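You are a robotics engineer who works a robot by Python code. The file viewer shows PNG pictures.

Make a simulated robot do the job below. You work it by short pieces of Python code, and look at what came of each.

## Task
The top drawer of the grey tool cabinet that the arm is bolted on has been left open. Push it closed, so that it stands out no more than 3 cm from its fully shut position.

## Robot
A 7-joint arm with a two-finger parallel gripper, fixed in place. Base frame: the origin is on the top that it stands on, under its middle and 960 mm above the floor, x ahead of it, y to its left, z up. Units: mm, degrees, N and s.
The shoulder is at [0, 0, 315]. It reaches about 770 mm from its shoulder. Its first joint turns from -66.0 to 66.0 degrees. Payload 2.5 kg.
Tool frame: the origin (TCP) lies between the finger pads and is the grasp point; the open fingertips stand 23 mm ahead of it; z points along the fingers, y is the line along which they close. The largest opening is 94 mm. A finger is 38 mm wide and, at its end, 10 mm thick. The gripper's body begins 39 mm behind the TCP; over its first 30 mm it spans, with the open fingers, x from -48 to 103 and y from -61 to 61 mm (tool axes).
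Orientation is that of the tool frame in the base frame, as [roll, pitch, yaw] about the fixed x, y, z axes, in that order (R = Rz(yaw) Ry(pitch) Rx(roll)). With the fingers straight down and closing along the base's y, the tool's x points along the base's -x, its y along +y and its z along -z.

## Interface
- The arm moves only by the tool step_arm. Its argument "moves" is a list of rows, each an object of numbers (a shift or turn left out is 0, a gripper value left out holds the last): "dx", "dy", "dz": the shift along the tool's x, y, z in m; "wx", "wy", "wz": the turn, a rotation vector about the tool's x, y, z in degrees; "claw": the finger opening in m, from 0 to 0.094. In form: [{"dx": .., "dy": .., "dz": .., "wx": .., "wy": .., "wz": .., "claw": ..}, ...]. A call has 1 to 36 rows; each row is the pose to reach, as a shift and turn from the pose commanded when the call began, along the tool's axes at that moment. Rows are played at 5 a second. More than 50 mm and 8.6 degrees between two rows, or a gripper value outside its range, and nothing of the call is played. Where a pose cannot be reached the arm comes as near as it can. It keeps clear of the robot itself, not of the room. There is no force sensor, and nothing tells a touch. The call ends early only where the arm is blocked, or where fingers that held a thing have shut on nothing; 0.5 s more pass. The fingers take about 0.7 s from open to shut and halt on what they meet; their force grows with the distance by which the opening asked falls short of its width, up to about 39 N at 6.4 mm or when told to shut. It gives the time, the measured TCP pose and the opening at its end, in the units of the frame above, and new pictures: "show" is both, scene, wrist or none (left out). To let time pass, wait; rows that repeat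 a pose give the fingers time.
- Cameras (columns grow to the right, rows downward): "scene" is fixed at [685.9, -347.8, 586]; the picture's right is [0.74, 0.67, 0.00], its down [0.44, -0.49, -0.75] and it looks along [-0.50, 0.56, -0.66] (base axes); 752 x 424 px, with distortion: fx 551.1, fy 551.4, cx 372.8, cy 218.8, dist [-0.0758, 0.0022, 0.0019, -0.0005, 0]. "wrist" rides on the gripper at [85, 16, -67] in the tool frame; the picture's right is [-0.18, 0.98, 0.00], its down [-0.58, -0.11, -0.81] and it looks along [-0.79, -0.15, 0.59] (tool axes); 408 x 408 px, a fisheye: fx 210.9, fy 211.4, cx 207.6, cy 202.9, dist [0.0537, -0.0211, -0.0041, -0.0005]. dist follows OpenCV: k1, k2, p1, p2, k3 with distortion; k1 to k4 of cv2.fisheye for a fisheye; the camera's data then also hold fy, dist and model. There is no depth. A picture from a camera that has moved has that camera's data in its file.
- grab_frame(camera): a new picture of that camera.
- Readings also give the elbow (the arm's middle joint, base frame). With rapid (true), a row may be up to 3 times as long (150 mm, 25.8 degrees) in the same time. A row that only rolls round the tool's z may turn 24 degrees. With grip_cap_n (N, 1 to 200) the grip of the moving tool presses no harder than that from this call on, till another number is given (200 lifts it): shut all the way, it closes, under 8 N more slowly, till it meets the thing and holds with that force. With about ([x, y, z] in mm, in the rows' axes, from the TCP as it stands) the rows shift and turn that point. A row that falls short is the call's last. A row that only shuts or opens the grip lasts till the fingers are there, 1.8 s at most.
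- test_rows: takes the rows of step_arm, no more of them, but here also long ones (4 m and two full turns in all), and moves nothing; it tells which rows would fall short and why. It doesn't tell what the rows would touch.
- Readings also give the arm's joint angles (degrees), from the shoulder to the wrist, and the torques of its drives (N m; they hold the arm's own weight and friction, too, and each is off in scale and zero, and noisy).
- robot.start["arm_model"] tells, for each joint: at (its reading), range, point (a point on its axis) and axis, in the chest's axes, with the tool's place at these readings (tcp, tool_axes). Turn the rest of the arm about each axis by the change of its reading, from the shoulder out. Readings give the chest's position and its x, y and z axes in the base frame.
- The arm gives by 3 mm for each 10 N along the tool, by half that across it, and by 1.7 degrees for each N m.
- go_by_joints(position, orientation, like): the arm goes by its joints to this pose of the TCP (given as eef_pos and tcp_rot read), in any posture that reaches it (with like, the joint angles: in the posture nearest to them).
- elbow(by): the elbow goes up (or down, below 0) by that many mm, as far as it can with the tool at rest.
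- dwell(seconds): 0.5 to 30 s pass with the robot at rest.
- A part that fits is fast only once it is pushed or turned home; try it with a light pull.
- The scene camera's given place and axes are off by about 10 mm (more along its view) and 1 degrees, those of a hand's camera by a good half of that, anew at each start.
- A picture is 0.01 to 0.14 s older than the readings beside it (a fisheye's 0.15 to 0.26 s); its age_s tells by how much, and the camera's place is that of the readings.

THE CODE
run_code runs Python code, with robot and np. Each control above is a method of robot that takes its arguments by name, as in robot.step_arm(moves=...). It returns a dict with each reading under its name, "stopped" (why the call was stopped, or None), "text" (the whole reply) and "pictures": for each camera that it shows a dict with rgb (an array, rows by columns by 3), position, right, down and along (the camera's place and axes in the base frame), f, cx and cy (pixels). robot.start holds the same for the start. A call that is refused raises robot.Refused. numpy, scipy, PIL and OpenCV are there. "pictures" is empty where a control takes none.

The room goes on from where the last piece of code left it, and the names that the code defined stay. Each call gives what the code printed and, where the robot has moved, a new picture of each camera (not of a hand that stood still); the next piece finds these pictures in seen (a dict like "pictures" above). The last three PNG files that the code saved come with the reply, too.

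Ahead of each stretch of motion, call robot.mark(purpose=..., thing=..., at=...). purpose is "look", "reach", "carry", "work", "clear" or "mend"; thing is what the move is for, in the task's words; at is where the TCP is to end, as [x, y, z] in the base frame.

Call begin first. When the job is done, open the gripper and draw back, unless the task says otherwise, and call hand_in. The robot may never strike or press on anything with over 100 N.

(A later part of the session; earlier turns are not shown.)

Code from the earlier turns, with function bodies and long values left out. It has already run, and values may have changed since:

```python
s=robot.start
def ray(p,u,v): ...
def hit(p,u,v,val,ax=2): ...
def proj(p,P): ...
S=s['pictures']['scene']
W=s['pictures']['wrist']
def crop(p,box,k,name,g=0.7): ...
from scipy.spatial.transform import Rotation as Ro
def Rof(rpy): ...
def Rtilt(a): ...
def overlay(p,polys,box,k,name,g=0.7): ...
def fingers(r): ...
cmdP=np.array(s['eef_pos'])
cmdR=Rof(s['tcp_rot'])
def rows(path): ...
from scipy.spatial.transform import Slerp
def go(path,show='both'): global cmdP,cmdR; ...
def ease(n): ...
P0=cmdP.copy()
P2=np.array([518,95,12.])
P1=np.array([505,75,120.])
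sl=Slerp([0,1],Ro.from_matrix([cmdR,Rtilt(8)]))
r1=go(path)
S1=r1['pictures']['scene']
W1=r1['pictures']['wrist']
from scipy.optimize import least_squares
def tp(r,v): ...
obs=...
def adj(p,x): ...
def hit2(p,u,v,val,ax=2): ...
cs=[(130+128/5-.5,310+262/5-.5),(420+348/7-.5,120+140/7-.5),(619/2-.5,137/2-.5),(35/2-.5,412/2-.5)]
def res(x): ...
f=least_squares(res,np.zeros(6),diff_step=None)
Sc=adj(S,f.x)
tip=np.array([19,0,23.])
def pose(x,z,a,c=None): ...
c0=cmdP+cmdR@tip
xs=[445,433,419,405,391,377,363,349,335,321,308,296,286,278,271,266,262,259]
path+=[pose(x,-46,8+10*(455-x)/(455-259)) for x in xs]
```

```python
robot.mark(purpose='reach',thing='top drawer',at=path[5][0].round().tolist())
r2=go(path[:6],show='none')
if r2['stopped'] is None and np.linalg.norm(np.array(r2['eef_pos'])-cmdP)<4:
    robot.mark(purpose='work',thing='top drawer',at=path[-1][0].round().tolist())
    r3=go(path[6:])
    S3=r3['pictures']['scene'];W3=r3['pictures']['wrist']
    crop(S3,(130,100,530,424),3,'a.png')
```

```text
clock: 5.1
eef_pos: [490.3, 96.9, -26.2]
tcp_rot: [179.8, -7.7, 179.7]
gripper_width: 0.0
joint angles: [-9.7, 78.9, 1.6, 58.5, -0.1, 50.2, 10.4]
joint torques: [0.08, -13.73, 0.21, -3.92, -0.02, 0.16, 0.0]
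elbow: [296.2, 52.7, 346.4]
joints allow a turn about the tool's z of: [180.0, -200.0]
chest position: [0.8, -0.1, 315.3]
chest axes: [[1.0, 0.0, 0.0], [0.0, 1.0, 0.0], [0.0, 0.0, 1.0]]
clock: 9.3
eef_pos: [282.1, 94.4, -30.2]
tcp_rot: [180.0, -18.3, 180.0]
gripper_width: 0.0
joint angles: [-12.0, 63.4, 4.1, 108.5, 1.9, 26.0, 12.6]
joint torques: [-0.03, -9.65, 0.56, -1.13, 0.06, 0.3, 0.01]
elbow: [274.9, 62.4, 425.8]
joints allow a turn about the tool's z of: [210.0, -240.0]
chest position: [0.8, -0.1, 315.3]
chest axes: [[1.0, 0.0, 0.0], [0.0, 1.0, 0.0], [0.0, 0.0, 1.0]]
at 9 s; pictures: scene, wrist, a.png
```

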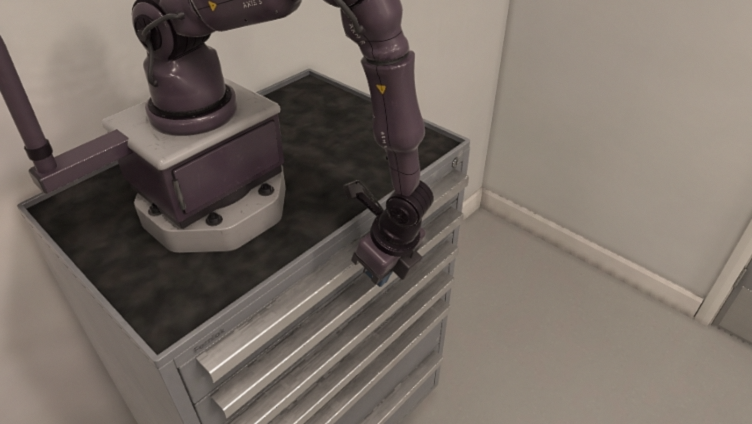

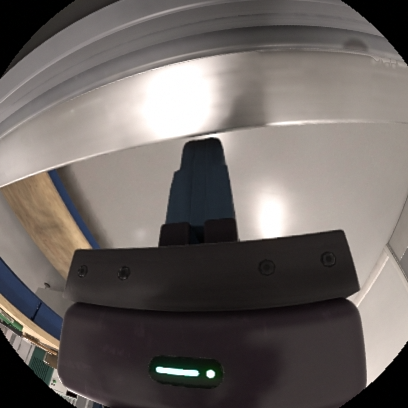

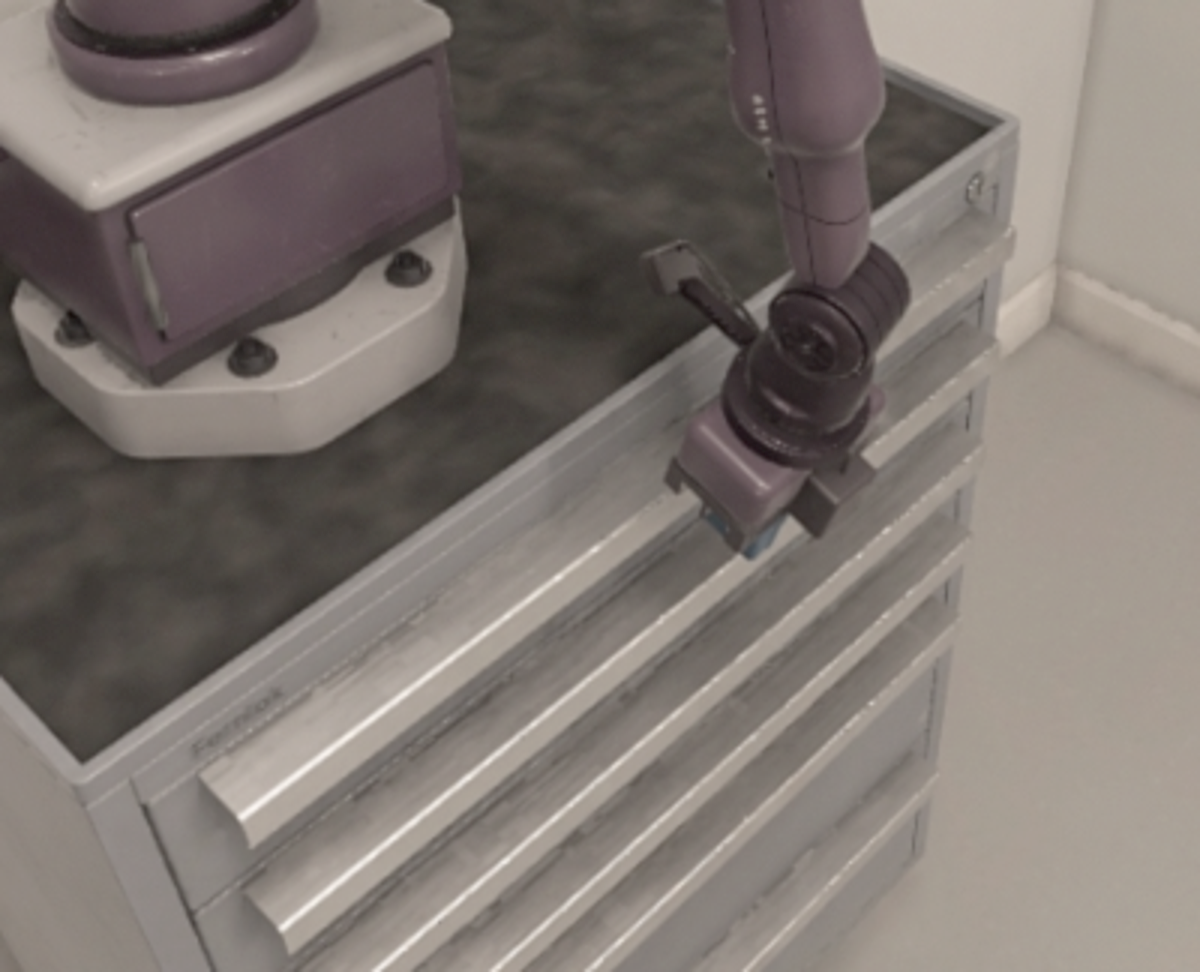

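```python
crop(S3,(140,320,260,424),9,'a.png')
crop(W3,(0,0,408,250),3,'b.png',1)
print('handle edge wrist',[hit(W3,u,v,-33) for u,v in[(100,153),(300,121)]])
print('handle edge scene',hit(Sc,130+243/3-.5,100+815/3-.5,-31),hit(Sc,130+500/3-.5,100+622/3-.5,-31))
y=hit(Sc,130+243/3-.5,100+815/3-.5,-31)[1]
print('second handle',hit(Sc,130+282/3-.5,100+928/3-.5,y,1))
print('tip',tp(r3,tip))
```

```text
handle edge wrist [array([248. ,  45.8, -33. ]), array([248.1, 145.5, -33. ])]
handle edge scene [ 245.8 -189.2  -31. ] [247.  -41.7 -31. ]
second handle [ 243.  -189.2 -128.7]
tip [256.83908944  94.4        -46.07092932]
at 9 s; pictures: a.png, b.png
```

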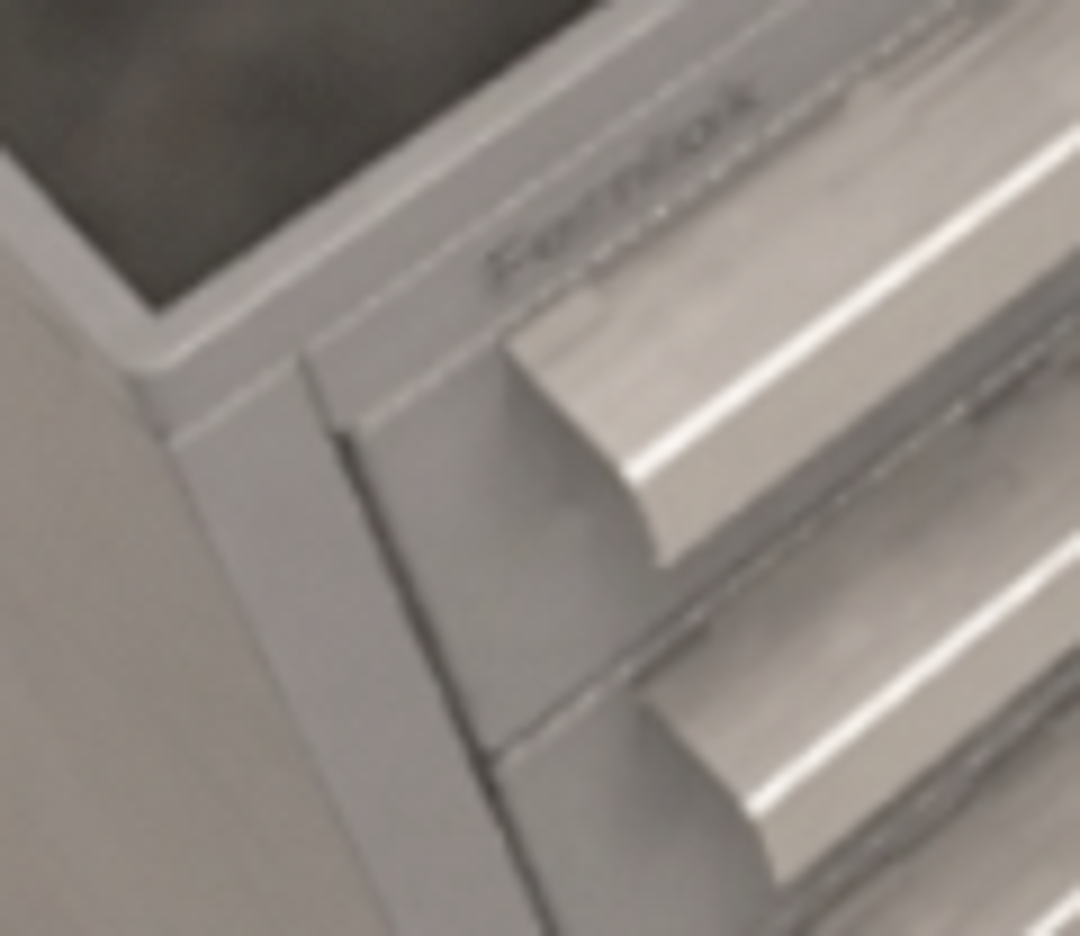

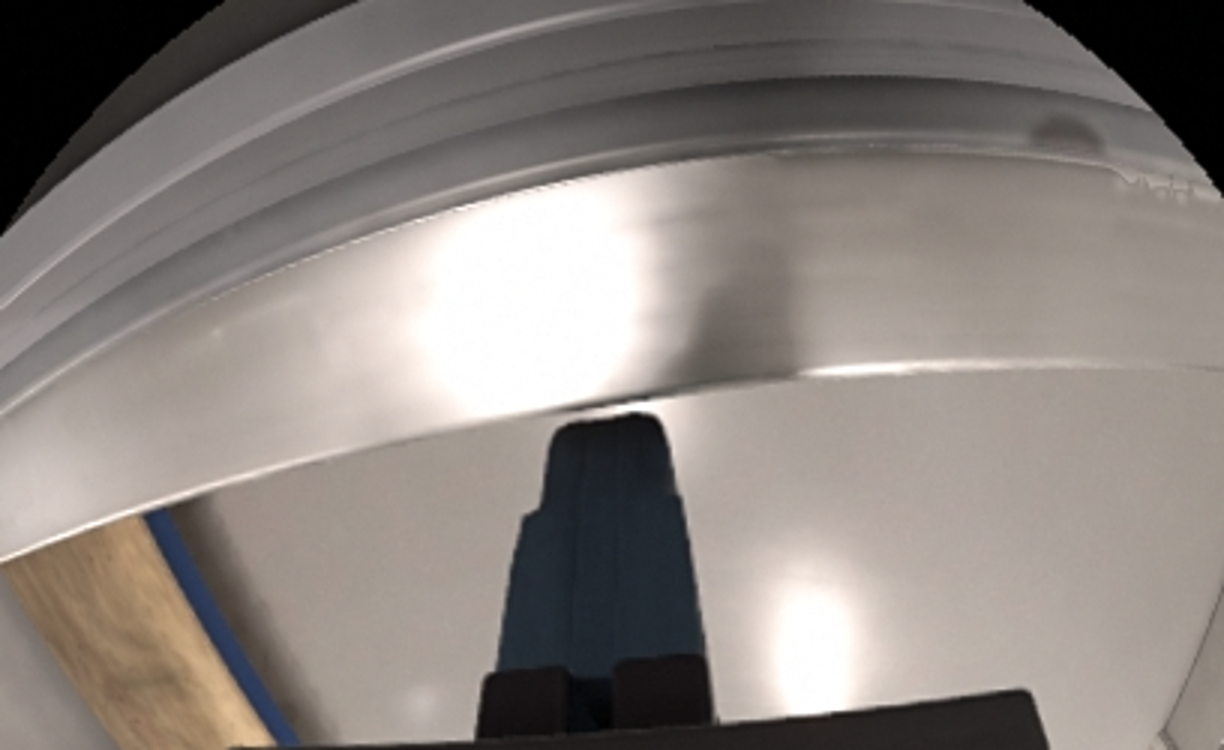

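```python
P0=cmdP.copy();P2=np.array([355,95,75.]);P1=np.array([335,95,0.])
path=[((1-t)**2*P0+2*t*(1-t)*P1+t*t*P2,cmdR,0.094) for t in ease(8)]
robot.mark(purpose='clear',thing='top drawer',at=P2.tolist())
r4=go(path)
S4=r4['pictures']['scene']
crop(S4,(140,320,260,424),9,'a.png')
```

```text
clock: 11.2
eef_pos: [355.1, 95.4, 74.6]
tcp_rot: [179.9, -18.3, -179.9]
gripper_width: 94.0
joint angles: [-10.2, 50.5, 3.8, 100.3, 1.6, 47.1, 11.8]
joint torques: [-0.14, -9.95, 0.46, -3.3, 0.05, 0.39, 0.0]
elbow: [245.3, 45.2, 486.1]
joints allow a turn about the tool's z of: [200.0, -230.0]
chest position: [0.8, -0.1, 315.3]
chest axes: [[1.0, 0.0, 0.0], [0.0, 1.0, 0.0], [0.0, 0.0, 1.0]]
at 11 s; pictures: scene, wrist, a.png
```

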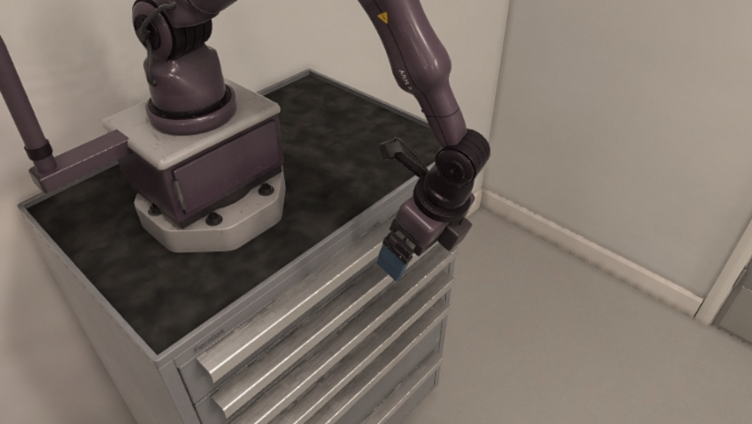

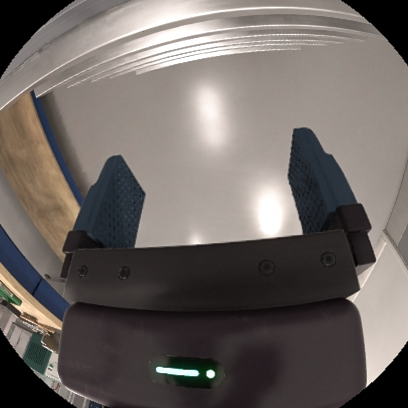

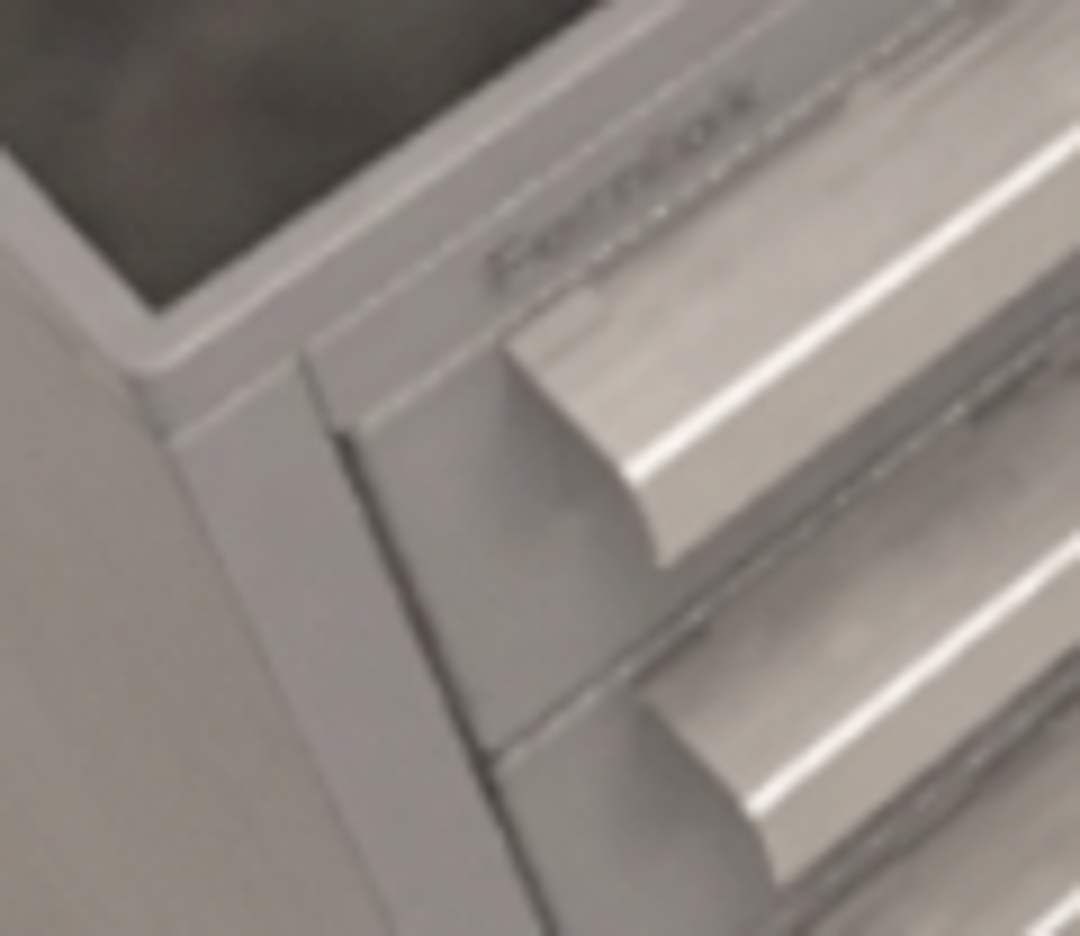

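Request:
hand_in()

```text
Handed in.
```

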